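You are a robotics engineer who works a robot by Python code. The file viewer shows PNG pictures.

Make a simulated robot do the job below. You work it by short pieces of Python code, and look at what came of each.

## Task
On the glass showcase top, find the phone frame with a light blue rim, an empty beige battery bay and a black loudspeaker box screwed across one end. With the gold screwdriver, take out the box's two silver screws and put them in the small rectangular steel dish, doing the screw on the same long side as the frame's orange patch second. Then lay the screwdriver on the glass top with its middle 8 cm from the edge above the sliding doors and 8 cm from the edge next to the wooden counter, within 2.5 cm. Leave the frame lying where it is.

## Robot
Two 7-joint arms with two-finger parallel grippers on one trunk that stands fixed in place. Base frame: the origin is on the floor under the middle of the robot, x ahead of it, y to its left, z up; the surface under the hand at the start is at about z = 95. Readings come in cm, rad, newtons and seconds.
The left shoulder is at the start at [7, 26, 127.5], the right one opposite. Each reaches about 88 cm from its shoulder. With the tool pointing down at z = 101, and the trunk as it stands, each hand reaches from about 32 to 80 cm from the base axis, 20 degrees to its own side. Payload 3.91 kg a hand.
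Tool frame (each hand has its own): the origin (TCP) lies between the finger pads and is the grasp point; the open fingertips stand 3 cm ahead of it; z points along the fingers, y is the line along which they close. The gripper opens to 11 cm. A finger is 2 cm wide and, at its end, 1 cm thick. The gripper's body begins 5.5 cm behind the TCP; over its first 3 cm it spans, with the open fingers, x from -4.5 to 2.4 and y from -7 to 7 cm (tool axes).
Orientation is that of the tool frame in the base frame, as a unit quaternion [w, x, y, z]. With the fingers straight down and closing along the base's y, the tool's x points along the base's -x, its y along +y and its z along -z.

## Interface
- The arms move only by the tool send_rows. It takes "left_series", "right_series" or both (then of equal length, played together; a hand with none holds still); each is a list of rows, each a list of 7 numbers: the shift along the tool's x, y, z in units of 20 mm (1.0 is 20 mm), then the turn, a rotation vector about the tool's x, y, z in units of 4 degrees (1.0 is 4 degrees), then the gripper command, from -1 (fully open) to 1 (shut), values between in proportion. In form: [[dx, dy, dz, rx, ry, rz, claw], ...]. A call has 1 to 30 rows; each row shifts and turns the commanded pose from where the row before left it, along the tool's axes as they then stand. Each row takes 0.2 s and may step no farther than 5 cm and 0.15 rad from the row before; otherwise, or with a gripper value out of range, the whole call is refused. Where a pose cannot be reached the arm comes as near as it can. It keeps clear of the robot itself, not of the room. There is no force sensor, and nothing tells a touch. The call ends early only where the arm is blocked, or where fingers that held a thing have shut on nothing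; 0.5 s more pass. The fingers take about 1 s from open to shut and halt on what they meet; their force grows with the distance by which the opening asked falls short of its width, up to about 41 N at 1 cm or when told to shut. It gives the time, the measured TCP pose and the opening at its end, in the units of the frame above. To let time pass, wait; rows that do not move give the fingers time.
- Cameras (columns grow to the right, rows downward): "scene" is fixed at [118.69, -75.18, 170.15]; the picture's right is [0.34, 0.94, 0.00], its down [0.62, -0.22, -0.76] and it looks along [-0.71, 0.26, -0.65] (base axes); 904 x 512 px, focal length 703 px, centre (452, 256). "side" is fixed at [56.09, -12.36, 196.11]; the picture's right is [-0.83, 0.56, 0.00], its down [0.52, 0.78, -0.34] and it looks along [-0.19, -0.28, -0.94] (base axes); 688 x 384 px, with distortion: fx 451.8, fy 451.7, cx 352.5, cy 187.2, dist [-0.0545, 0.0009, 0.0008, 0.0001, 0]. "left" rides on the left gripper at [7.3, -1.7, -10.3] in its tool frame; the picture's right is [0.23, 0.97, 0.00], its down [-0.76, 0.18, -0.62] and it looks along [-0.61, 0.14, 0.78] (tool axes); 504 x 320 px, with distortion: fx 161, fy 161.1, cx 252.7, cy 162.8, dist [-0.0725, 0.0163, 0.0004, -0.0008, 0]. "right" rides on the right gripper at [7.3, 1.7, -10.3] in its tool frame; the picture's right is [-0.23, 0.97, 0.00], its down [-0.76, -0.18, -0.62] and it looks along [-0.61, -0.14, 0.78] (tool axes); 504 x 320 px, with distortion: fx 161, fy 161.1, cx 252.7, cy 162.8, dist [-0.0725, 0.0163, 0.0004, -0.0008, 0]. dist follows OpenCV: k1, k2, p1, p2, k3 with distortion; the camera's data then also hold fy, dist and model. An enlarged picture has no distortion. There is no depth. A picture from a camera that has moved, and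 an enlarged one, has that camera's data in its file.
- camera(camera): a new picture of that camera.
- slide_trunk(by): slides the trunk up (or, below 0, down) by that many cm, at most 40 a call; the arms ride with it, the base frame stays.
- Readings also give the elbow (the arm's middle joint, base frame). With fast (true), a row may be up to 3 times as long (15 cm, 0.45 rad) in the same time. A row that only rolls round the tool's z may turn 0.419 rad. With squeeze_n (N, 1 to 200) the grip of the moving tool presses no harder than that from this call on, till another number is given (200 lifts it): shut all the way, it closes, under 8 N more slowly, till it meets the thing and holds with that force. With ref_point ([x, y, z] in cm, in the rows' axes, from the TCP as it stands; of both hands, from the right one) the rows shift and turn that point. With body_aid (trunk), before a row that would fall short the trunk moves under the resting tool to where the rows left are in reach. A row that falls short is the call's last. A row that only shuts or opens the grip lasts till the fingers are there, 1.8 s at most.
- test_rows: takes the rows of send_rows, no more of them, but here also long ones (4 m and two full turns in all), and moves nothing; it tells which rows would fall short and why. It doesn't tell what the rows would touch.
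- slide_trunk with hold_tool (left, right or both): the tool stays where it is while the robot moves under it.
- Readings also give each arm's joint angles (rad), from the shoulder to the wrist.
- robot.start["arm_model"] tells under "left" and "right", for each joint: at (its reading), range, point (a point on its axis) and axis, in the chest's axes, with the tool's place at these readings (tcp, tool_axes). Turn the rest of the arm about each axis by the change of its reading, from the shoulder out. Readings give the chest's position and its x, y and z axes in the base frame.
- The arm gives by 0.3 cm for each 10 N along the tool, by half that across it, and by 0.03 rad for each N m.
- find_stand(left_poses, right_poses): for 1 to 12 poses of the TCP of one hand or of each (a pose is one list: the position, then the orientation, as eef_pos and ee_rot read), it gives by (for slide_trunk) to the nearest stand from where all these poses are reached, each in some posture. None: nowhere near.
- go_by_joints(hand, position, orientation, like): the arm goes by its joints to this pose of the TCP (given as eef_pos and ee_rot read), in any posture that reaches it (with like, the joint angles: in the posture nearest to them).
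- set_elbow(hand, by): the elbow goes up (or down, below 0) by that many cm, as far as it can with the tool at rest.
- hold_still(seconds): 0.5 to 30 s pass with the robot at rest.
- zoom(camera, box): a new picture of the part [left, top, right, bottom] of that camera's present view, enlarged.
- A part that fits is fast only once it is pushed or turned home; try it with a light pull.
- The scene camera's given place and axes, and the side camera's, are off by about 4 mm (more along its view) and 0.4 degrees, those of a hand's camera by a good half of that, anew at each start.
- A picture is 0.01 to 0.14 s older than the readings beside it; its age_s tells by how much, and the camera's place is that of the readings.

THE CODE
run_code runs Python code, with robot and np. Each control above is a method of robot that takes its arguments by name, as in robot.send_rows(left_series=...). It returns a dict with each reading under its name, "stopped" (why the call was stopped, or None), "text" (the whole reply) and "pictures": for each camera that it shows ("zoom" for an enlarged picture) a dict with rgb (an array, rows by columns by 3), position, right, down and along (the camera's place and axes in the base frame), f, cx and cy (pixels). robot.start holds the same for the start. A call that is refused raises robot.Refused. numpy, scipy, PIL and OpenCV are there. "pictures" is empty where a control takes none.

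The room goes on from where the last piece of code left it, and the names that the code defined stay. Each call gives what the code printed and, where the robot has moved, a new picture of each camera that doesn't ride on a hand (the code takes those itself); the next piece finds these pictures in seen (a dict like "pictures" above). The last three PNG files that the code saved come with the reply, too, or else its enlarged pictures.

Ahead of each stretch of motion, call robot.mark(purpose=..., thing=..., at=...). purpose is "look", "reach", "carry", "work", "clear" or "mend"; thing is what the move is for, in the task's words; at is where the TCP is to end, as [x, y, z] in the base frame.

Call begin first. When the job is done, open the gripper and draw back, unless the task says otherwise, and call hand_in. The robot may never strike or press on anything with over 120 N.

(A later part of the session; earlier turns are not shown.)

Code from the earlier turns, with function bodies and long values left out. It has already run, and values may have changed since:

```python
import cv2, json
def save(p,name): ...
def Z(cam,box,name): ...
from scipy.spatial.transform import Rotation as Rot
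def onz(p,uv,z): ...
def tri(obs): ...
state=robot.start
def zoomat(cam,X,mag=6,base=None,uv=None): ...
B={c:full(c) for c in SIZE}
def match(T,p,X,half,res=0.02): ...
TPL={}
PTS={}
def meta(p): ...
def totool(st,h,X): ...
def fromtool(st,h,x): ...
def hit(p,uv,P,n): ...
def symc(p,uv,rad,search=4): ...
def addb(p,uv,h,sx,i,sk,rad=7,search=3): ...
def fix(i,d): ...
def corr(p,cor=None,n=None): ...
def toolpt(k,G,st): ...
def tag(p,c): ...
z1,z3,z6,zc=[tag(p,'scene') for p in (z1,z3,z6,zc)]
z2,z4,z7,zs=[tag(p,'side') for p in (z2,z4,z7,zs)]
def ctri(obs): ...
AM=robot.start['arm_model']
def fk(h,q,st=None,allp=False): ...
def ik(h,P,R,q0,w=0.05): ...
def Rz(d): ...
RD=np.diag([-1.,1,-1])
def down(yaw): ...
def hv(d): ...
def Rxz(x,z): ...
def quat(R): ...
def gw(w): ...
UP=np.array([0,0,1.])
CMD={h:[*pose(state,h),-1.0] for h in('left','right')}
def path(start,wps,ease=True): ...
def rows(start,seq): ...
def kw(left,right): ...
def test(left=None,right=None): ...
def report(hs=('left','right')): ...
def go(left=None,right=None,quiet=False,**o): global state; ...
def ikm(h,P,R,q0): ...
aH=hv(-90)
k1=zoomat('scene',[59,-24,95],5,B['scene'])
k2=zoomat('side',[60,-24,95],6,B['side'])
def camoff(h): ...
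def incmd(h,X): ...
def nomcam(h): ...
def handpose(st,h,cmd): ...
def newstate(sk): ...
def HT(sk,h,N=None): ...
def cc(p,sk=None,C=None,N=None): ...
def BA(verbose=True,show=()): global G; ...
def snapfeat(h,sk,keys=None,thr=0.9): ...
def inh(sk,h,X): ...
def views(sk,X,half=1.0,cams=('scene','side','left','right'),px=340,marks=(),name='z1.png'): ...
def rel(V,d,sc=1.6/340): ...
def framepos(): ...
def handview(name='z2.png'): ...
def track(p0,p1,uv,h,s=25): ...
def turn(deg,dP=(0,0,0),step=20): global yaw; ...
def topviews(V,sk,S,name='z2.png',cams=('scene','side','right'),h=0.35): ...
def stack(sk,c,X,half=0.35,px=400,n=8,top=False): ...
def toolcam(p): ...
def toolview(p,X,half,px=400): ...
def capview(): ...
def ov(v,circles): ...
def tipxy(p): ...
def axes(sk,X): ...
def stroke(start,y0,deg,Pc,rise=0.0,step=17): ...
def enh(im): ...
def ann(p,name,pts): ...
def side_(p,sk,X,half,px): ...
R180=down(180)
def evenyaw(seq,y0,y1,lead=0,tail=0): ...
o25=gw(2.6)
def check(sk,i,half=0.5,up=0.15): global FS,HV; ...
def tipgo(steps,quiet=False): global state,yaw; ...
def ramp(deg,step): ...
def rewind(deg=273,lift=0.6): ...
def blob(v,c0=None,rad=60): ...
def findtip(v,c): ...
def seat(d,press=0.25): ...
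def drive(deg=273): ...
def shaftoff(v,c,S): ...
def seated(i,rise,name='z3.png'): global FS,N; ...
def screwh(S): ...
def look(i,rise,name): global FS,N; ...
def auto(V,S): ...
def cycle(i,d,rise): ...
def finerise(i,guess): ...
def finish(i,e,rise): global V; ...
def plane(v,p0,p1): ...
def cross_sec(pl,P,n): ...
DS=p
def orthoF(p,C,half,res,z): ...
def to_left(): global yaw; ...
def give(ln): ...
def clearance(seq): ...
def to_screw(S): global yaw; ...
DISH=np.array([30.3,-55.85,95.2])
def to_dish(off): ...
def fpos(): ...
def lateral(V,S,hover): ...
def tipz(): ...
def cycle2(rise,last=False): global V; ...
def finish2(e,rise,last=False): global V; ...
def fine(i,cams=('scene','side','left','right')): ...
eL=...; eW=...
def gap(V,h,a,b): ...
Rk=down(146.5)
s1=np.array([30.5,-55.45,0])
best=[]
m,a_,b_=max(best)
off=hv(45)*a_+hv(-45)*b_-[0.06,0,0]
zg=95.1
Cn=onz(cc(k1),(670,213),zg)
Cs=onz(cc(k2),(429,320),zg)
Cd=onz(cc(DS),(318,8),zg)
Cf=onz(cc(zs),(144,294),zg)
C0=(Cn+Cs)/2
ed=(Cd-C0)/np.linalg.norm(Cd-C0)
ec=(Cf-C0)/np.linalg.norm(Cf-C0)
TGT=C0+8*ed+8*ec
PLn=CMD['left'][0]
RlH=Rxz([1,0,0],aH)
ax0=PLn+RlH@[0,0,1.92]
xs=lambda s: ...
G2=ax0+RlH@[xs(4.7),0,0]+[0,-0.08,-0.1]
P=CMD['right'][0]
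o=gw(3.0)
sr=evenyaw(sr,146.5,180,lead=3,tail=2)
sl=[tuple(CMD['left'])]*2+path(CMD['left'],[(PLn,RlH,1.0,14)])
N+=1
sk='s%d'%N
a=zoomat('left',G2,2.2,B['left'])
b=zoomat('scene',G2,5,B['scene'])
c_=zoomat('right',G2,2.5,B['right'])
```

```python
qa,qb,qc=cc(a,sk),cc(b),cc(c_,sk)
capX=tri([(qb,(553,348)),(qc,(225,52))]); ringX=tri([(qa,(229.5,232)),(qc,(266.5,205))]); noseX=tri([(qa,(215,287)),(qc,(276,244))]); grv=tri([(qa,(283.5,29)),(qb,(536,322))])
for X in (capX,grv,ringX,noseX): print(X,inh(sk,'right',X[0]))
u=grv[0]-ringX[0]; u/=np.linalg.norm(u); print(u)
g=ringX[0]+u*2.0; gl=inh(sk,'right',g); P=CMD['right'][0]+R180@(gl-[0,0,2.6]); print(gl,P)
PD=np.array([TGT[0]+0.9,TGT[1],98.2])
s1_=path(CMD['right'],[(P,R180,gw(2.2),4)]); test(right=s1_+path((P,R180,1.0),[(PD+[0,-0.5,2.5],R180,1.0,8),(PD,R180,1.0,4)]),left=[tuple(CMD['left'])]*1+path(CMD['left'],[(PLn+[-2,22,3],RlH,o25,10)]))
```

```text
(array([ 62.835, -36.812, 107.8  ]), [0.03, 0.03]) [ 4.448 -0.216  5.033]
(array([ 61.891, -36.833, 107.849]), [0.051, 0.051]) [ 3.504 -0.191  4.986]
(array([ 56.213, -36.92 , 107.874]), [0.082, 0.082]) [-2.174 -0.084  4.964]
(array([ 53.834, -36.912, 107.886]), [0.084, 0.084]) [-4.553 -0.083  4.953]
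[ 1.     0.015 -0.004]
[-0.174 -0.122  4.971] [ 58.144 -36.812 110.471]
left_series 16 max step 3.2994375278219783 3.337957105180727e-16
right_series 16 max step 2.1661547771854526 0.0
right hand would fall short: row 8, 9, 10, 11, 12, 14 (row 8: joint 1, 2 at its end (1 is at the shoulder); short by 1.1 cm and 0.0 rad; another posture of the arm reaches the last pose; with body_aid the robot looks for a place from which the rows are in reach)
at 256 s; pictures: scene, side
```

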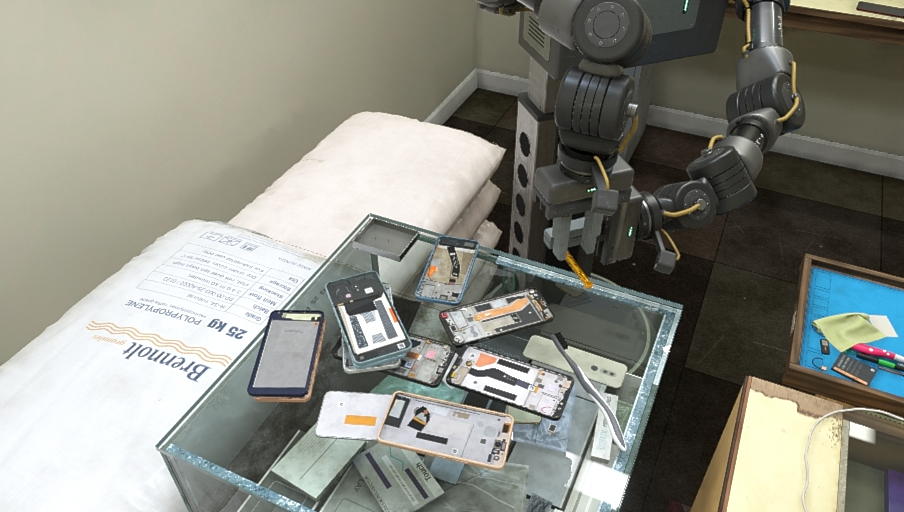

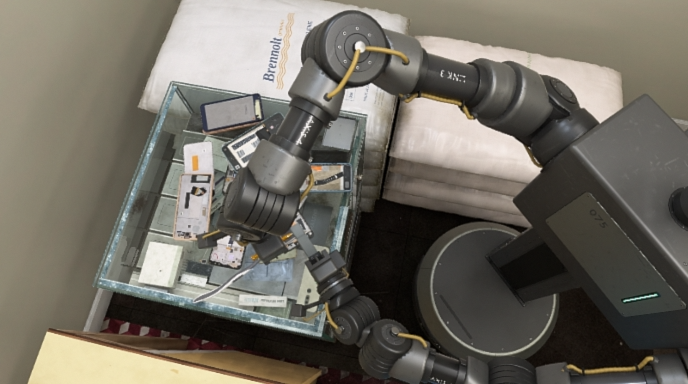

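```python
q0=np.array(state['right_joint angles'])
for dz in (-12,-6,0,6,12):
    for rx,ry in ((0,0),(6,0),(0,-10)):
        R=Rot.from_euler('xy',[rx,ry],degrees=True).as_matrix()@R180
        print(dz,rx,ry,ikm('right',PD-UP*dz,R,q0))
```

```text
-12 0 0 (array([-1.152,  2.566,  1.111,  1.498, -1.313,  0.351, -0.672]), np.float64(2.7), np.float64(0.0))
-12 6 0 (array([-1.152,  2.566,  1.08 ,  1.447, -1.244,  0.439, -0.699]), np.float64(1.44), np.float64(0.0))
-12 0 -10 (array([-1.152,  2.566,  1.119,  1.569, -1.25 ,  0.204, -0.591]), np.float64(0.18), np.float64(0.0))
-6 0 0 (array([-1.152,  2.566,  0.915,  1.578, -1.072,  0.327, -0.586]), np.float64(3.64), np.float64(0.0))
-6 6 0 (array([-1.152,  2.566,  0.875,  1.535, -0.982,  0.411, -0.596]), np.float64(2.39), np.float64(0.0))
-6 0 -10 (array([-1.152,  2.566,  0.91 ,  1.648, -1.005,  0.16 , -0.518]), np.float64(1.36), np.float64(0.0))
0 0 0 (array([-1.152,  2.566,  0.735,  1.647, -0.845,  0.275, -0.522]), np.float64(5.62), np.float64(0.0))
0 6 0 (array([-1.152,  2.566,  0.689,  1.613, -0.74 ,  0.349, -0.521]), np.float64(4.49), np.float64(0.0))
0 0 -10 (array([-1.152,  2.566,  0.716,  1.711, -0.77 ,  0.098, -0.477]), np.float64(3.66), np.float64(0.0))
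6 0 0 (array([-1.152,  2.566,  0.581,  1.704, -0.651,  0.212, -0.486]), np.float64(8.58), np.float64(0.0))
6 6 0 (array([-1.152,  2.566,  0.536,  1.678, -0.545,  0.274, -0.48 ]), np.float64(7.62), np.float64(0.0))
6 0 -10 (array([-1.152,  2.566,  0.553,  1.761, -0.573,  0.038, -0.465]), np.float64(6.95), np.float64(0.0))
12 0 0 (array([-1.152,  2.566,  0.457,  1.751, -0.5  ,  0.152, -0.472]), np.float64(12.35), np.float64(0.0))
12 6 0 (array([-1.152,  2.566,  0.417,  1.731, -0.404,  0.206, -0.465]), np.float64(11.57), np.float64(0.0))
12 0 -10 (array([-1.152,  2.566,  0.428,  1.799, -0.424, -0.01 , -0.469]), np.float64(11.02), np.float64(0.0))
at 256 s; pictures: none, as the robot has not moved
```

```python
rng=np.random.default_rng(0); lo,hi=np.array(AM['right']['range']).T
def allik(P,R,n=40):
    out=[]
    for k in range(n):
        q,e=ik('right',P,R,rng.uniform(lo,hi),0.003)
        if e<0.05: out.append((q,fk('right',q,allp=True)[2][3]))
    return sorted(out,key=lambda o:-o[1][2])
for nm,PP in (('now',P),('target',PD)):
    print(nm)
    for q,e in allik(PP,R180): print(q.round(2),e.round(0))
```

```text
now
[ 2.23 -0.07  2.57  1.58  0.63  0.65  0.08] [ 38. -25. 149.]
[ 2.23 -0.07  2.57  1.58  0.63  0.65  0.08] [ 38. -25. 149.]
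[ 2.23 -0.07  2.57  1.58  0.63  0.65  0.08] [ 38. -25. 149.]
[ 2.22  0.52 -2.57  1.54 -0.95  0.57 -0.66] [ 35. -43. 146.]
[ 2.1  -0.19  2.24  1.52  1.03  0.54  0.27] [ 41. -21. 145.]
[-0.98  2.57  0.74  1.51 -1.11  0.51 -0.72] [ 36. -45. 144.]
[-0.98  2.57  0.74  1.51 -1.11  0.51 -0.72] [ 36. -45. 144.]
[-0.98  2.57  0.74  1.51 -1.11  0.51 -0.72] [ 36. -45. 144.]
[-0.98  2.57  0.74  1.51 -1.11  0.51 -0.72] [ 36. -45. 144.]
[ 2.03 -0.23  2.1   1.49  1.19  0.48  0.34] [ 41. -20. 143.]
[-1.09  2.5   0.98  1.46 -1.32  0.41 -0.81] [ 36. -46. 141.]
[ 1.96  0.67 -1.97  1.42 -1.47  0.32 -0.86] [ 37. -47. 138.]
[ 1.96  0.67 -1.97  1.42 -1.47  0.32 -0.86] [ 37. -47. 138.]
[ 1.96  0.67 -1.97  1.42 -1.47  0.32 -0.86] [ 37. -47. 138.]
[ 1.96  0.67 -1.97  1.42 -1.47  0.32 -0.86] [ 37. -47. 138.]
[ 1.96  0.67 -1.97  1.42 -1.47  0.32 -0.86] [ 37. -47. 138.]
[ 1.96  0.67 -1.97  1.42 -1.47  0.32 -0.86] [ 37. -47. 138.]
[ 1.88 -0.27  1.81  1.42  1.47  0.32  0.44] [ 43. -19. 138.]
target
[ 1.94 -0.22  2.57  1.44  0.7   0.47  0.32] [ 43. -19. 139.]
[ 1.94 -0.22  2.57  1.44  0.7   0.47  0.32] [ 43. -19. 139.]
[ 1.94 -0.22  2.57  1.44  0.7   0.47  0.32] [ 43. -19. 139.]
[ 1.94  0.34 -2.57  1.43 -0.74  0.45 -0.47] [ 42. -37. 138.]
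[ 1.84  0.44 -2.28  1.38 -1.03  0.34 -0.62] [ 42. -40. 135.]
[ 1.81  0.45 -2.21  1.36 -1.09  0.31 -0.65] [ 42. -40. 134.]
[ 1.75  0.48 -2.08  1.34 -1.19  0.25 -0.71] [ 42. -41. 132.]
[ 1.75  0.48 -2.07  1.33 -1.2   0.25 -0.71] [ 42. -41. 132.]
[ 1.74 -0.36  2.05  1.33  1.2   0.25  0.59] [ 43. -15. 132.]
[ 1.72  0.49 -2.    1.32 -1.26  0.21 -0.74] [ 42. -41. 131.]
[ 1.69  0.5  -1.93  1.3  -1.3   0.18 -0.76] [ 42. -41. 130.]
[ 1.67 -0.38  1.89  1.3   1.32  0.16  0.65] [ 43. -14. 130.]
[ 1.61 -0.4   1.75  1.26  1.42  0.08  0.7 ] [ 43. -14. 128.]
[ 1.61  0.51 -1.75  1.26 -1.42  0.08 -0.82] [ 41. -42. 128.]
[ 1.58  0.52 -1.68  1.25 -1.47  0.04 -0.84] [ 41. -42. 127.]
[ 1.58  0.52 -1.68  1.25 -1.47  0.04 -0.84] [ 41. -42. 127.]
[ 1.58  0.52 -1.68  1.25 -1.47  0.04 -0.84] [ 41. -42. 127.]
[ 1.58 -0.4   1.68  1.25  1.47  0.04  0.72] [ 43. -14. 127.]
[ 1.58 -0.4   1.68  1.25  1.47  0.04  0.72] [ 43. -14. 127.]
[ 1.58 -0.4   1.68  1.25  1.47  0.04  0.72] [ 43. -14. 127.]
[ 1.58 -0.4   1.68  1.25  1.47  0.04  0.72] [ 43. -14. 127.]
at 256 s; pictures: none, as the robot has not moved
```

```python
def Rlean(hd,th,rx=0): return Rz(hd)@Rot.from_euler('x',rx,degrees=True).as_matrix()@Rot.from_euler('y',-th,degrees=True).as_matrix()@R180
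def tcp_for(axp,hd,th,rx=0,h=0.5):
    """axp: point of the screwdriver's axis under the finger's centre line; h: axis above the lowest finger corner"""
    R=Rlean(hd,th,rx); dep=(h-np.sin(np.radians(th)))/np.cos(np.radians(th)); return axp-R[:,2]*(3-dep),R
print(Rlean(0,20)[:,2])
for dz in (0,-6,-10):
    for hd in (0,15):
        for th in (12,16,20,24,28):
            Pq,Rq=tcp_for(TGT+UP*0.58+hv(hd)*0.6,hd,th); print(dz,hd,th,ikm('right',Pq-UP*dz,Rq,q0),ikm('right',Pq-UP*(dz-4),Rq,q0)[1:])
```

```text
[ 0.342  0.    -0.94 ]
0 0 12 (array([-1.152,  2.566,  0.716,  1.746, -0.766,  0.049, -0.455]), np.float64(2.83), np.float64(0.0)) (np.float64(1.13), np.float64(0.0))
0 0 16 (array([-1.152,  2.566,  0.703,  1.783, -0.736, -0.038, -0.433]), np.float64(2.15), np.float64(0.0)) (np.float64(0.35), np.float64(0.0))
0 0 20 (array([-1.152,  2.566,  0.687,  1.824, -0.704, -0.131, -0.413]), np.float64(1.58), np.float64(0.0)) (np.float64(0.01), np.float64(0.0))
0 0 24 (array([-1.152,  2.566,  0.666,  1.866, -0.668, -0.229, -0.395]), np.float64(1.16), np.float64(0.0)) (np.float64(0.01), np.float64(0.0))
0 0 28 (array([-1.152,  2.566,  0.641,  1.909, -0.628, -0.331, -0.382]), np.float64(0.87), np.float64(0.0)) (np.float64(0.01), np.float64(0.02))
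0 15 12 (array([-1.152,  2.566,  0.692,  1.726, -0.712,  0.091, -0.723]), np.float64(2.22), np.float64(0.0)) (np.float64(0.47), np.float64(0.0))
0 15 16 (array([-1.152,  2.566,  0.67 ,  1.756, -0.659,  0.017, -0.707]), np.float64(1.29), np.float64(0.0)) (np.float64(0.01), np.float64(0.0))
0 15 20 (array([-1.152,  2.566,  0.642,  1.789, -0.6  , -0.064, -0.693]), np.float64(0.47), np.float64(0.0)) (np.float64(0.01), np.float64(0.03))
0 15 24 (array([-1.152,  2.554,  0.617,  1.83 , -0.541, -0.154, -0.691]), np.float64(0.01), np.float64(0.0)) (np.float64(0.01), np.float64(0.05))
0 15 28 (array([-1.152,  2.525,  0.6  ,  1.878, -0.484, -0.248, -0.71 ]), np.float64(0.01), np.float64(0.0)) (np.float64(0.0), np.float64(0.07))
-6 0 12 (array([-1.152,  2.566,  0.916,  1.686, -1.007,  0.114, -0.486]), np.float64(0.46), np.float64(0.0)) (np.float64(0.01), np.float64(0.0))
-6 0 16 (array([-1.129,  2.566,  0.872,  1.745, -0.949,  0.036, -0.44 ]), np.float64(0.01), np.float64(0.0)) (np.float64(0.01), np.float64(0.0))
-6 0 20 (array([-1.089,  2.566,  0.799,  1.816, -0.865, -0.048, -0.393]), np.float64(0.01), np.float64(0.0)) (np.float64(0.01), np.float64(0.02))
-6 0 24 (array([-1.081,  2.548,  0.783,  1.877, -0.833, -0.149, -0.37 ]), np.float64(0.01), np.float64(0.02)) (np.float64(0.0), np.float64(0.04))
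-6 0 28 (array([-1.076,  2.533,  0.767,  1.933, -0.802, -0.253, -0.352]), np.float64(0.01), np.float64(0.03)) (np.float64(0.0), np.float64(0.06))
-6 15 12 (array([-1.138,  2.566,  0.873,  1.67 , -0.938,  0.164, -0.753]), np.float64(0.01), np.float64(0.0)) (np.float64(0.01), np.float64(0.0))
-6 15 16 (array([-1.084,  2.559,  0.774,  1.747, -0.813,  0.101, -0.703]), np.float64(0.01), np.float64(0.01)) (np.float64(0.0), np.float64(0.03))
-6 15 20 (array([-1.069,  2.528,  0.753,  1.809, -0.758,  0.012, -0.689]), np.float64(0.01), np.float64(0.04)) (np.float64(0.0), np.float64(0.06))
-6 15 24 (array([-1.057,  2.5  ,  0.728,  1.867, -0.7  , -0.077, -0.683]), np.float64(0.0), np.float64(0.07)) (np.float64(0.0), np.float64(0.09))
-6 15 28 (array([-1.047,  2.474,  0.698,  1.92 , -0.638, -0.167, -0.686]), np.float64(0.0), np.float64(0.09)) (np.float64(0.0), np.float64(0.12))
-10 0 12 (array([-1.11 ,  2.566,  0.987,  1.665, -1.109,  0.169, -0.505]), np.float64(0.01), np.float64(0.0)) (np.float64(0.01), np.float64(0.0))
-10 0 16 (array([-1.049,  2.566,  0.884,  1.75 , -0.994,  0.107, -0.436]), np.float64(0.01), np.float64(0.0)) (np.float64(0.0), np.float64(0.01))
-10 0 20 (array([-1.031,  2.546,  0.862,  1.82 , -0.952,  0.015, -0.4  ]), np.float64(0.01), np.float64(0.02)) (np.float64(0.0), np.float64(0.04))
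-10 0 24 (array([-1.022,  2.525,  0.851,  1.884, -0.923, -0.083, -0.371]), np.float64(0.0), np.float64(0.04)) (np.float64(0.0), np.float64(0.06))
-10 0 28 (array([-1.016,  2.507,  0.837,  1.943, -0.895, -0.184, -0.347]), np.float64(0.0), np.float64(0.06)) (np.float64(0.0), np.float64(0.08))
-10 15 12 (array([-1.062,  2.566,  0.888,  1.673, -0.989,  0.23 , -0.753]), np.float64(0.01), np.float64(0.0)) (np.float64(0.01), np.float64(0.0))
-10 15 16 (array([-1.029,  2.54 ,  0.84 ,  1.747, -0.906,  0.157, -0.714]), np.float64(0.0), np.float64(0.03)) (np.float64(0.0), np.float64(0.04))
-10 15 20 (array([-1.013,  2.506,  0.822,  1.813, -0.853,  0.073, -0.693]), np.float64(0.0), np.float64(0.06)) (np.float64(0.0), np.float64(0.08))
-10 15 24 (array([-0.998,  2.475,  0.799,  1.873, -0.798, -0.014, -0.68 ]), np.float64(0.0), np.float64(0.09)) (np.float64(0.0), np.float64(0.11))
-10 15 28 (array([-0.985,  2.447,  0.771,  1.93 , -0.74 , -0.102, -0.676]), np.float64(0.0), np.float64(0.12)) (np.float64(0.0), np.float64(0.14))
at 256 s; pictures: none, as the robot has not moved
```

```python
gx=ringX[0]+u*1.6      # 5.1 cm from the cap's end
Pg,Rg=tcp_for(gx,1.2,16); Pg=Pg-(HT(sk,'right')[0]-CMD['right'][0]); print(Pg)
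s=path(CMD['right'],[(Pg,Rg,gw(2.2),7)]); test(right=s)
go(right=s); N+=1; sk='s%d'%N; newstate(sk)
V=views(sk,gx+UP*0.5,2.5,px=450,cams=('scene','left','right'))
```

```text
[ 56.979 -36.833 110.532]
right_series 7 max step 0.5687240354448315 0.05959862185731843
every row is in reach
t 257.6 stopped None chest z 127.51
right [ 57.09 -36.96 110.46] err [ 0.111 -0.127 -0.072] rot err [-0.079 -0.099 -0.633] w 2.38 q [-0.967, 2.361, 0.874, 1.812, -1.066, 0.115, -0.602] elbow [31.62, -51.08, 142.28]
at 258 s; pictures: scene, side, z1.png
```

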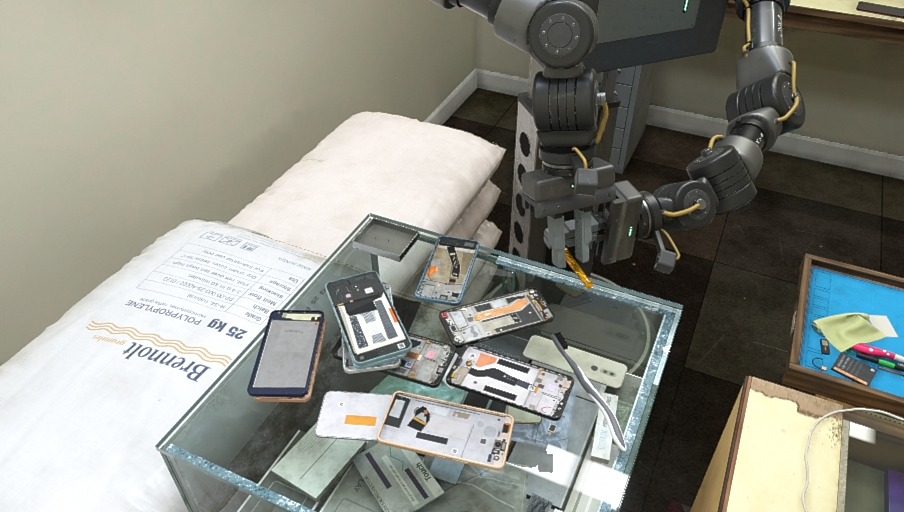

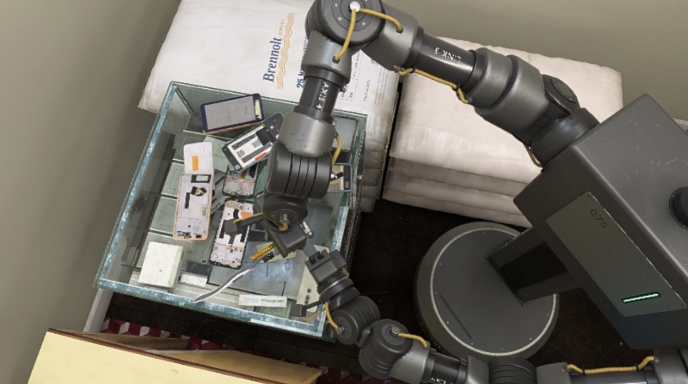

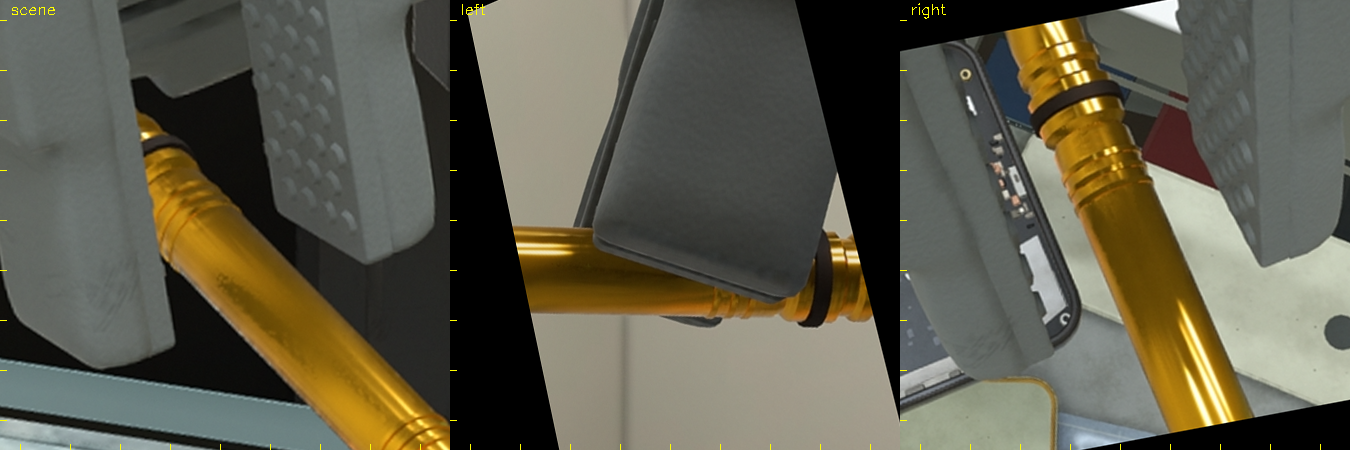

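```python
go(right=[(Pg,Rg,1.0)]); report(['left'])
if 0.6<state['right_grip_width']<1.0:
    robot.mark(purpose='clear',thing='gold screwdriver',at=(PLn+[-2,22,8]).tolist())
    go(left=[(PLn,RlH,o25)]*2); N+=1; sk='s%d'%N; newstate(sk); V0=V
    V=views(sk,gx+UP*0.5,2.5,px=450,cams=('scene','left','right')); print(state['right_grip_width'])
    hd=20; Pq,Rq=tcp_for(np.array([*(TGT+hv(hd)*0.58)[:2],gx[2]]),hd,16); Pq=Pq+[-0.06,0.08,0]
    sl=path(CMD['left'],[(PLn+[0,3,0.1],RlH,o25,3),(PLn+[-2,22,8],RlH,-1.0,9)])
    sr=[(Pg,Rg,1.0)]*6+path(CMD['right'],[(Pq,Rq,1.0,9)])
    test(left=sl,right=sr)
```

```text
t 258.4 stopped None chest z 127.5
right [ 57.13 -37.01 110.54] err [ 0.151 -0.177  0.008] rot err [ 0.051 -0.098 -0.73 ] w 0.79 q [-0.967, 2.36, 0.874, 1.813, -1.066, 0.113, -0.599] elbow [31.62, -51.08, 142.28]
t 258.4 stopped None chest z 127.5
left [ 52.54 -35.02 107.94] err [-0.099 -0.086 -0.003] rot err [ 0.081 -0.081  0.243] w 0.1 q [1.012, -0.361, -1.096, 0.815, -0.464, 0.316, -0.894] elbow [36.81, 10.17, 110.73]
t 259.4 stopped None chest z 127.5
left [ 52.59 -35.05 107.9 ] err [-0.049 -0.116 -0.043] rot err [ 0.081 -0.081  0.243] w 2.57 q [1.012, -0.36, -1.096, 0.82, -0.464, 0.314, -0.892] elbow [36.88, 10.37, 110.58]
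0.79
left_series 15 max step 3.143271080173307 6.351795451953004e-34
right_series 15 max step 1.3764933701721433 0.05446193391545551
every row is in reach
at 259 s; pictures: scene, side, z1.png
```

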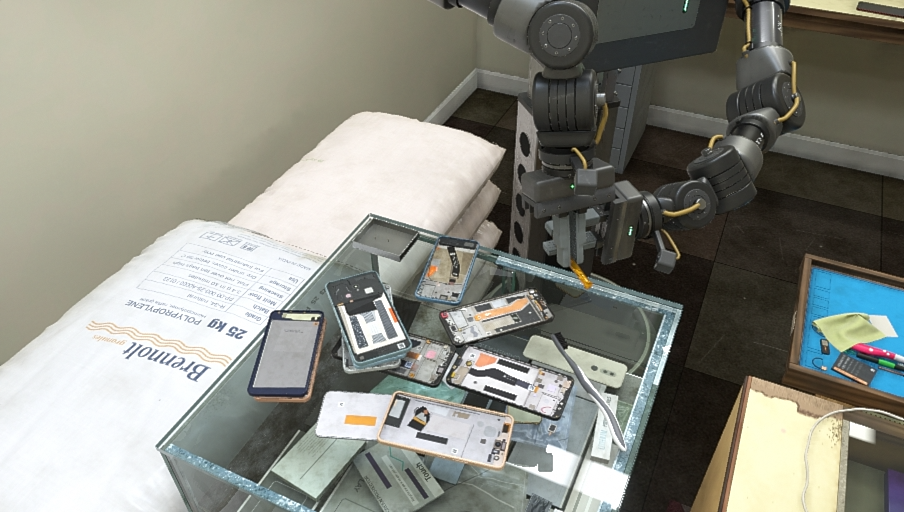

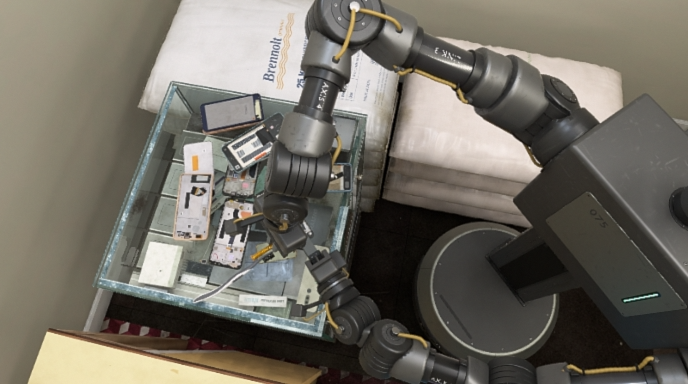

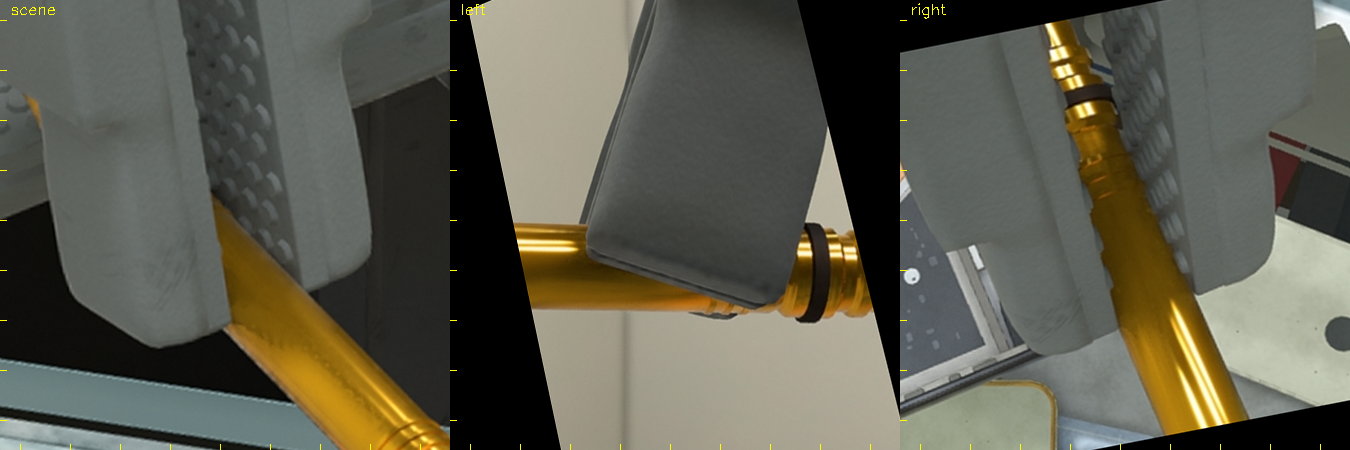

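```python
sl=path(CMD['left'],[(PLn+[-0.2,10.5,0.8],RlH,o25,6),(PLn+[-2,24,7],RlH,-1.0,8)])
sr=[(Pg,Rg,1.0)]*6+path(CMD['right'],[(Pq,Rq,1.0,9)])
robot.mark(purpose='carry',thing='gold screwdriver to its place on the glass top',at=[float(Pq[0]),float(Pq[1]),98.3])
go(left=sl,right=sr)
if state['stopped'] is None and state['right_grip_width']>0.6:
    z0={h:state[h+'_eef_pos'][2] for h in CMD}
    state=robot.slide_trunk(by=-9)
    for h in CMD: CMD[h][0]=CMD[h][0]-UP*9
    report()
N+=1; sk='s%d'%N; newstate(sk); X=TGT+UP*3.5
b=zoomat('scene',X,5,B['scene']); save(b,'z1.png')
c_=zoomat('side',X,6,B['side']); save(c_,'z2.png')
a=zoomat('left',X,3,B['left']); save(a,'z3.png')
```

```text
t 262.7 stopped None chest z 127.5
left [ 50.59 -11.   114.83] err [-0.049 -0.066 -0.113] rot err [ 0.162 -0.162 -0.   ] w 11.01 q [0.904, 0.258, -0.878, 1.733, -0.674, 0.131, -0.567] elbow [37.54, 33.2, 105.79]
right [ 60.13 -29.37 110.52] err [ 0.28  -0.317 -0.006] rot err [ 0.164  0.163 -0.665] w 0.79 q [-1.018, 2.522, 0.892, 1.721, -0.956, 0.208, -0.815] elbow [35.3, -45.91, 142.74]
t 264.4 stopped None chest z 118.62
left [ 50.55 -10.92 105.94] err [-0.089  0.014 -0.003] rot err [ 0.162 -0.243  0.081] w 11.01 q [0.904, 0.255, -0.874, 1.733, -0.679, 0.129, -0.565] elbow [37.72, 33.15, 97.36]
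right [ 60.13 -29.26 101.59] err [ 0.28  -0.207  0.064] rot err [ 0.176  0.182 -0.796] w 0.79 q [-1.026, 2.515, 0.916, 1.719, -0.977, 0.202, -0.822] elbow [35.34, -46.03, 133.26]
at 264 s; pictures: scene, side, z1.png, z2.png, z3.png
```

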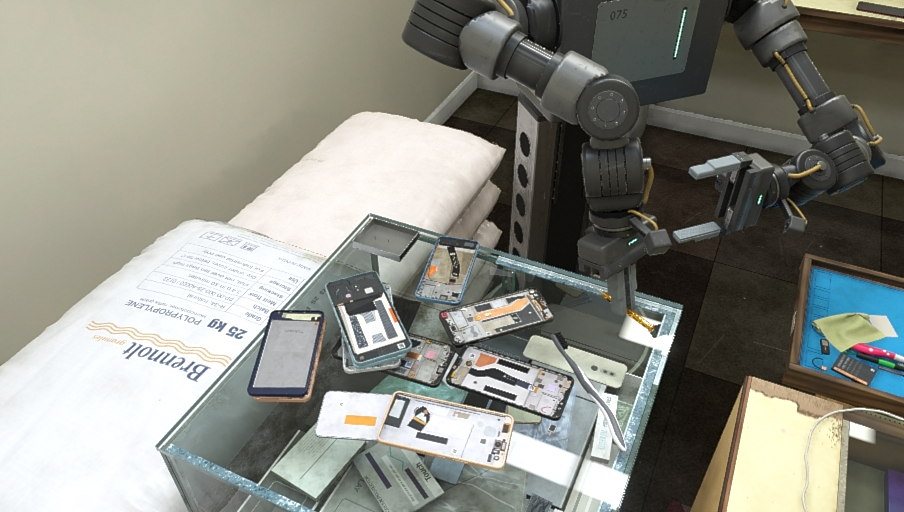

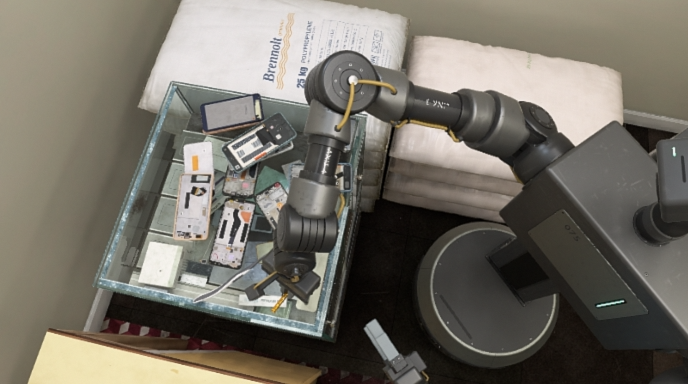

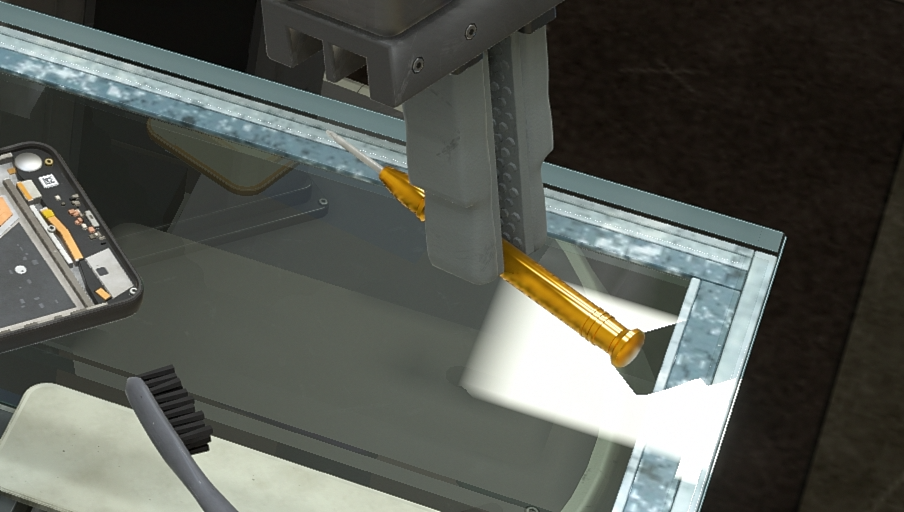

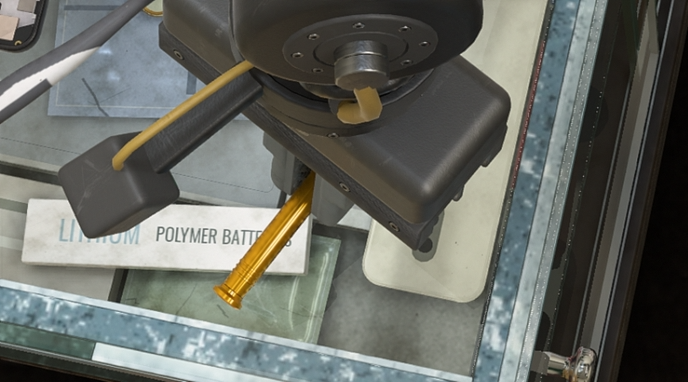

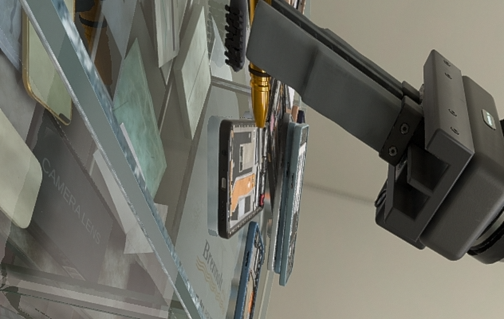

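```python
capX=tri([(cc(b),(627,347.5)),(cc(c_),(228,297))]); noseX=tri([(cc(b),(385,173)),(cc(a,sk),(260.5,127))]); print(capX,noseX)
u=capX[0]-noseX[0]; u/=np.linalg.norm(u); mid=capX[0]-u*(5.68-0.15); print(u,mid,mid-TGT)
print('rest heights at the start',tri([(cc(z6),(483,85)),(cc(z7),(556,172))])[0][2],tri([(cc(z6),(394,392)),(cc(z7),(134,210))])[0][2])
dz=capX[0][2]-95.72
PD=CMD['right'][0]-(mid-TGT)*[1,1,0]-UP*dz; print(PD)
s=path(CMD['right'],[(PD+UP*0.5,Rq,1.0,4),(PD,Rq,1.0,3)]); test(right=s)
```

```text
(array([ 65.548, -27.351,  98.903]), [0.002, 0.002]) (array([ 56.996, -30.238,  98.941]), [0.095, 0.095])
[ 0.947  0.32  -0.004] [ 60.308 -29.12   98.926] [ 0.227 -0.05   3.826]
rest heights at the start 95.68978303158408 95.52721426973751
[ 59.623 -29.003  98.343]
right_series 7 max step 0.909581510257995 5.572108153445259e-17
every row is in reach
at 264 s; pictures: scene, side
```

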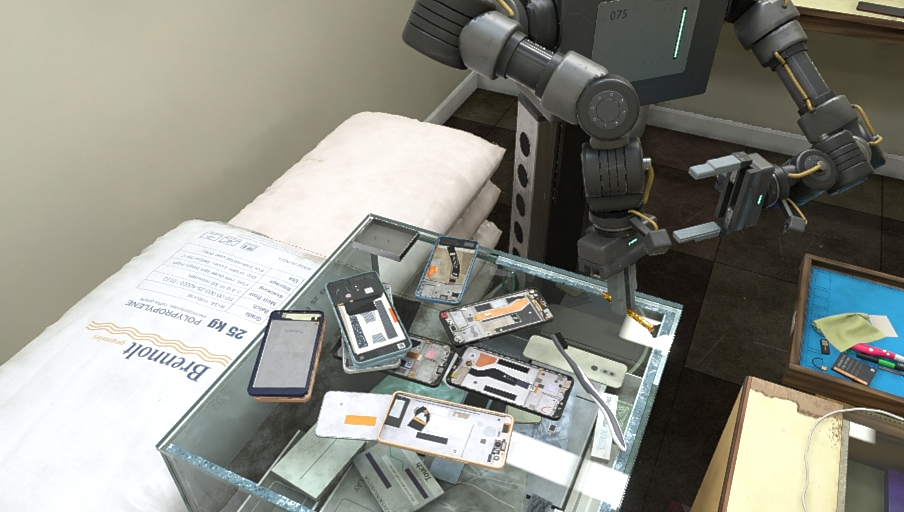

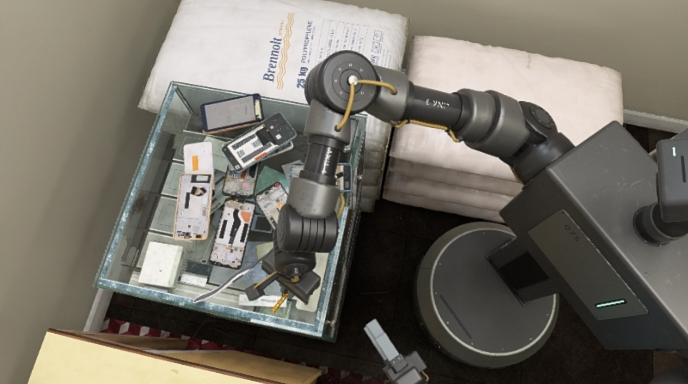

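```python
PD=PD-UP*0.08
go(right=path(CMD['right'],[(PD+UP*0.5,Rq,1.0,4),(PD,Rq,1.0,3)])); N+=1; sk='s%d'%N; newstate(sk)
b0,c0_=b,c_
b=zoomat('scene',X,5,B['scene']); save(b,'z1.png')
c_=zoomat('side',X,6,B['side']); save(c_,'z2.png')
def follow(p0,p1,uv,h=18,s=120):
    g0=np.asarray(p0['rgb']).astype(np.float32); g1=np.asarray(p1['rgb']).astype(np.float32); f=lambda g:np.clip(g[...,0]-g[...,2],0,255); u,v=int(uv[0]),int(uv[1])
    m=cv2.matchTemplate(f(g1),f(g0)[v-h:v+h+1,u-h:u+h+1],cv2.TM_SQDIFF); r,c=np.unravel_index(np.argmin(m),m.shape); return np.array([c+h+uv[0]-u,r+h+uv[1]-v])
uvb,uvc=follow(b0,b,(627,347.5),26),follow(c0_,c_,(228,297),22); print(uvb,uvc,tri([(cc(b),uvb),(cc(c_),uvc)]))
```

```text
t 266.0 stopped None chest z 118.61
right [ 59.85 -29.13  98.24] err [ 0.227 -0.127 -0.023] rot err [ 0.196  0.07  -0.799] w 0.79 q [-1.082, 2.512, 0.895, 1.737, -0.927, 0.14, -0.812] elbow [36.13, -46.39, 131.91]
[605.  421.5] [249 303] (array([ 65.337, -27.258,  95.6  ]), [0.003, 0.003])
at 266 s; pictures: scene, side, z1.png, z2.png
```

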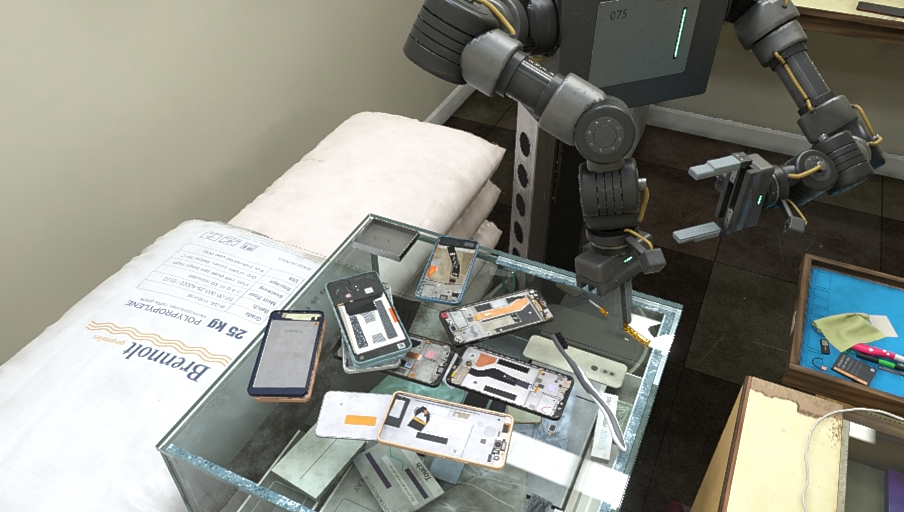

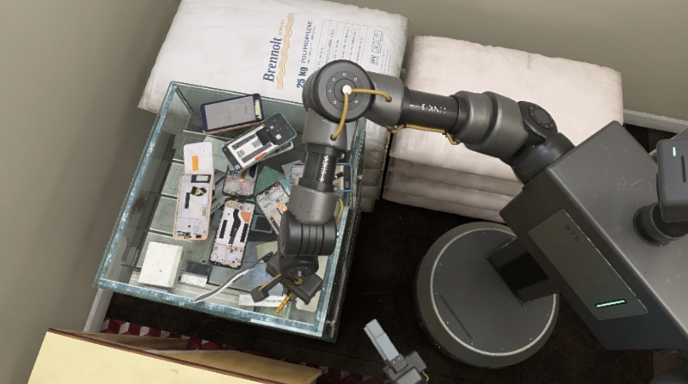

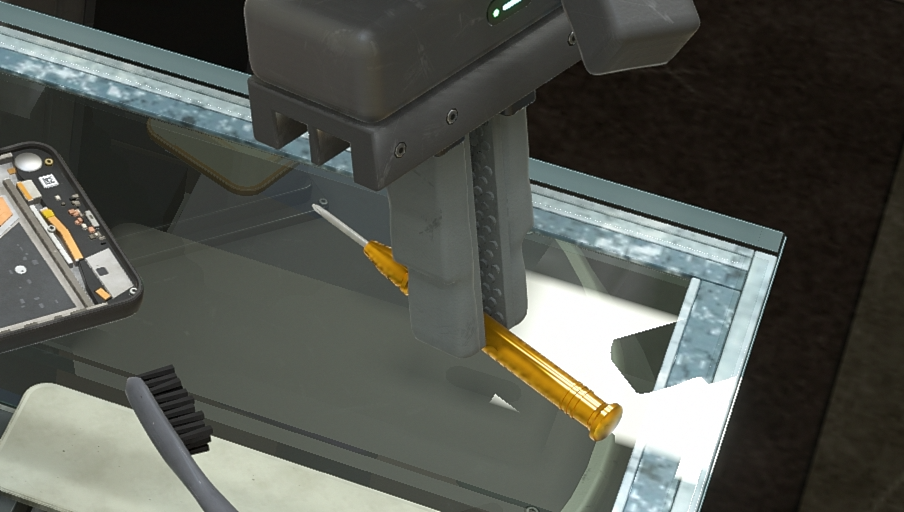

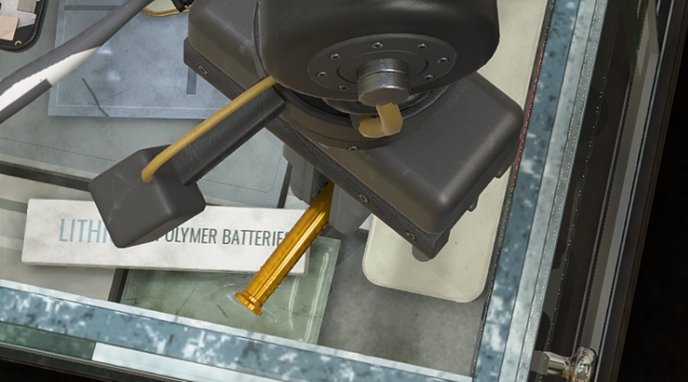

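```python
PU=PD+[-7,-6,14]
robot.mark(purpose='clear',thing='gold screwdriver',at=PU.tolist())
go(right=[(PD,Rq,gw(1.8))]*3); N+=1; sk='s%d'%N; newstate(sk)
b1,c1=b,c_
b=zoomat('scene',X,5,B['scene']); save(b,'z1.png')
c_=zoomat('side',X,6,B['side'])
uvb,uvc=follow(b0,b,(627,347.5),26),follow(c0_,c_,(228,297),22); print(uvb,uvc,tri([(cc(b),uvb),(cc(c_),uvc)]))
a=zoomat('right',TGT+UP,3,B['right']); save(a,'z2.png')
s=path(CMD['right'],[(PD+[-0.2,0,2.0],Rq,gw(3.0),4),(PU,Rq,-1.0,9)]); test(right=s)
```

```text
t 267.0 stopped None chest z 118.61
right [ 59.85 -29.17  98.19] err [ 0.227 -0.167 -0.073] rot err [ 0.183  0.052 -0.668] w 1.81 q [-1.082, 2.512, 0.894, 1.735, -0.925, 0.14, -0.817] elbow [36.25, -46.33, 131.79]
[605.  420.5] [250 303] (array([ 65.306, -27.238,  95.601]), [0.002, 0.002])
right_series 13 max step 2.35353068799568 5.220113346338732e-17
every row is in reach
at 267 s; pictures: scene, side, z1.png, z2.png
```

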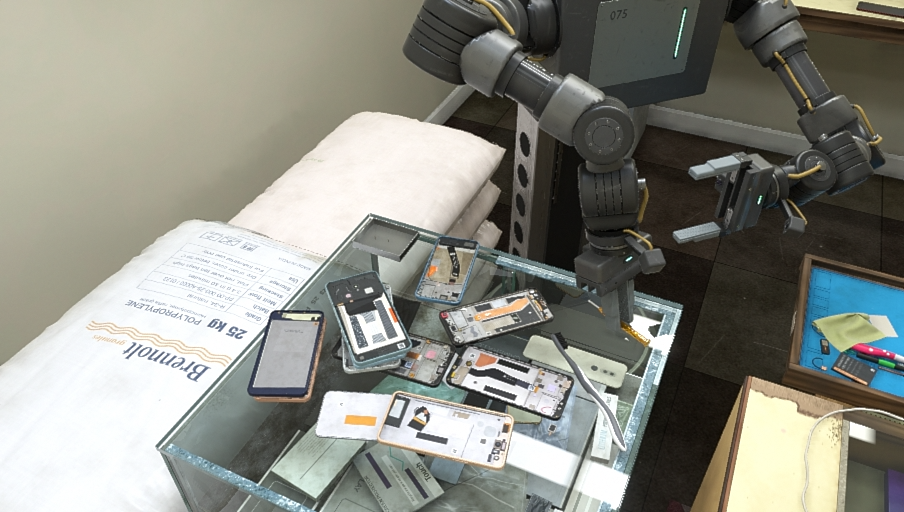

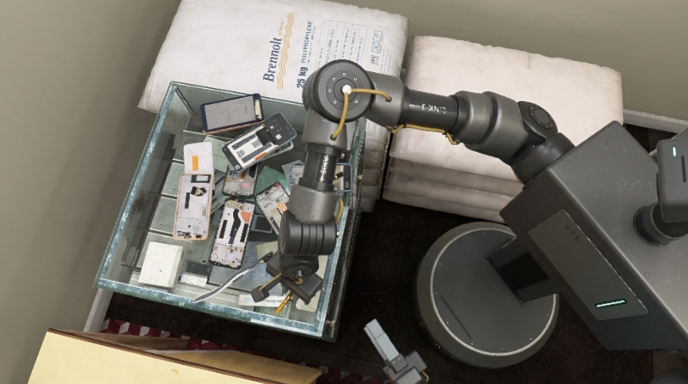

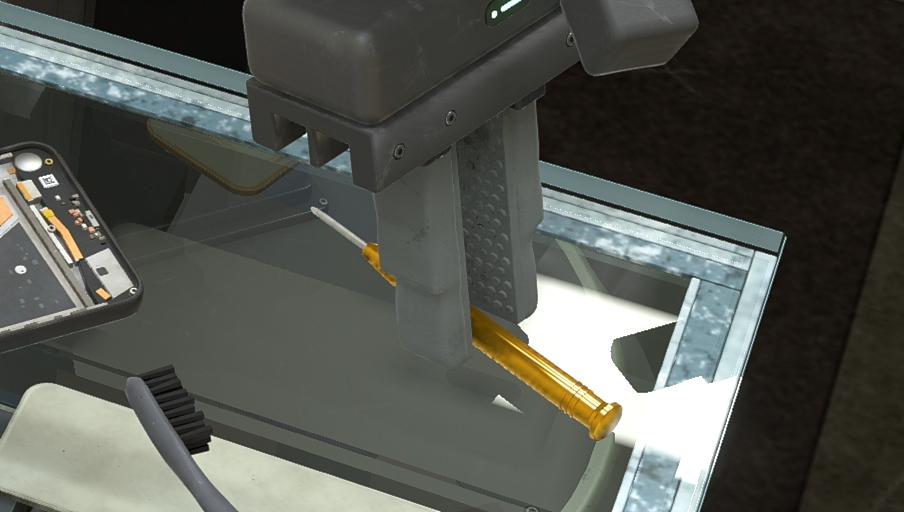

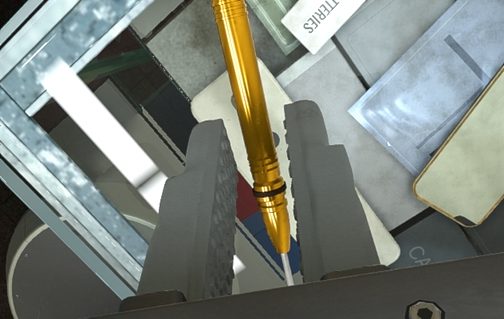

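```python
go(right=s); N+=1; sk='s%d'%N; newstate(sk); report(['left'])
b=zoomat('scene',X,5,B['scene']); c_=zoomat('side',X,6,B['side'])
uvb,uvc=follow(b0,b,(627,347.5),26),follow(c0_,c_,(228,297),22); capX=tri([(cc(b),uvb),(cc(c_),uvc)])[0]
nose=onz(cc(b),follow(b0,b,(385,173),14),95.5); u=(capX-nose)/np.linalg.norm(capX-nose); mid=capX-u*5.53
print('middle',mid,'from counter edge',(mid-C0)@ed,'from door edge',(mid-C0)@ec)
for k,(T,hh) in TPL.items():
    p=zoomat('scene',PTS[k],6,B['scene']); uv,sc_,Xm=match(T,cc(p),PTS[k],hh+1.0); print(k,(Xm-PTS[k])[:2].round(2),round(sc_,2),end='; ')
save(b,'z1.png'); Z('scene',[340,200,520,320],'z2.png')
```

```text
t 270.3 stopped None chest z 118.66
right [ 52.9  -35.14 112.21] err [ 0.277 -0.137 -0.053] rot err [ 0.052  0.144 -0.681] w 10.98 q [-0.698, 2.328, 0.901, 1.902, -1.164, 0.367, -0.866] elbow [26.08, -51.69, 138.61]
t 270.3 stopped None chest z 118.66
left [ 50.64 -10.95 105.88] err [ 0.001 -0.016 -0.063] rot err [ 0.162 -0.162 -0.   ] w 11.01 q [0.904, 0.255, -0.874, 1.731, -0.677, 0.131, -0.567] elbow [37.72, 33.15, 97.36]
middle [ 60.081 -29.049  95.539] from counter edge 8.01602776924861 from door edge 8.015671309620961
sub [-0.2   0.07] 0.97; pull [-0.46 -0.13] 0.95; mb [-0.26 -0.22] 0.98; dot1 [-0.39 -0.44] 0.99; qr1 [-0. -0.] 0.99; chip1 [0.   0.01] 0.99; end1 [-0.  0.] 1.0; qr2 [-0. -0.] 0.99; qr3 [0. 0.] 0.99; q4 [-0. -0.] 0.97; or5 [ 0.01 -0.  ] 0.99; pink [-0.    0.01] 0.98; camA [-0.01  0.  ] 1.0; qrA [-0.   -0.01] 0.99; cam5 [-0.  0.] 1.0;
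at 270 s; pictures: scene, side, z1.png, z2.png
```

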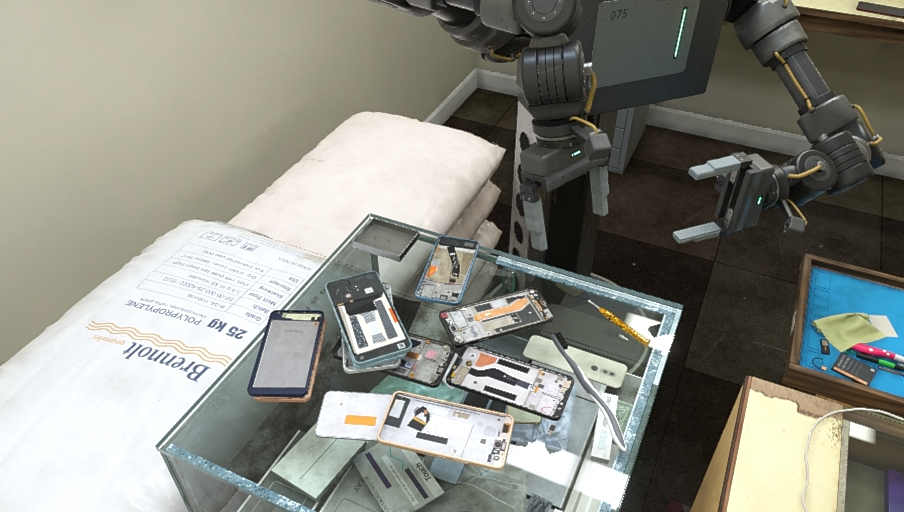

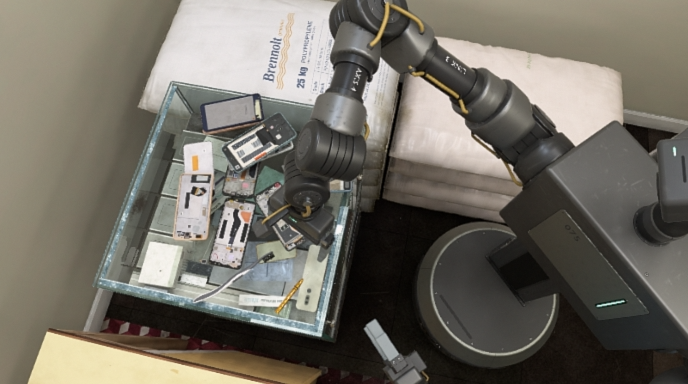

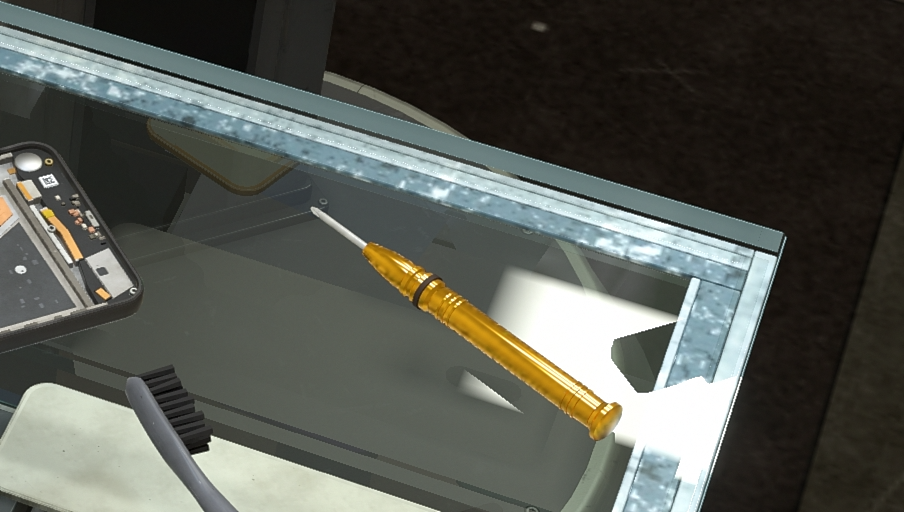

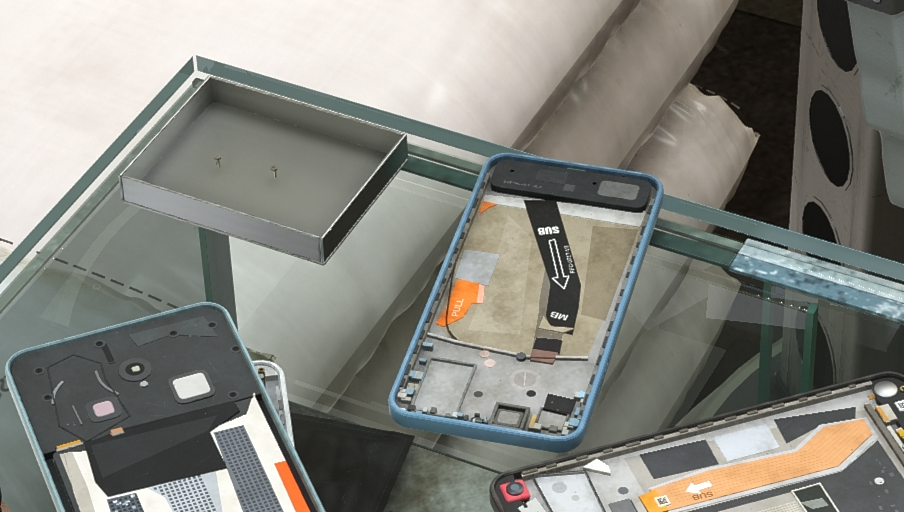

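Request:
hand_in()

```text
Handed in.
```

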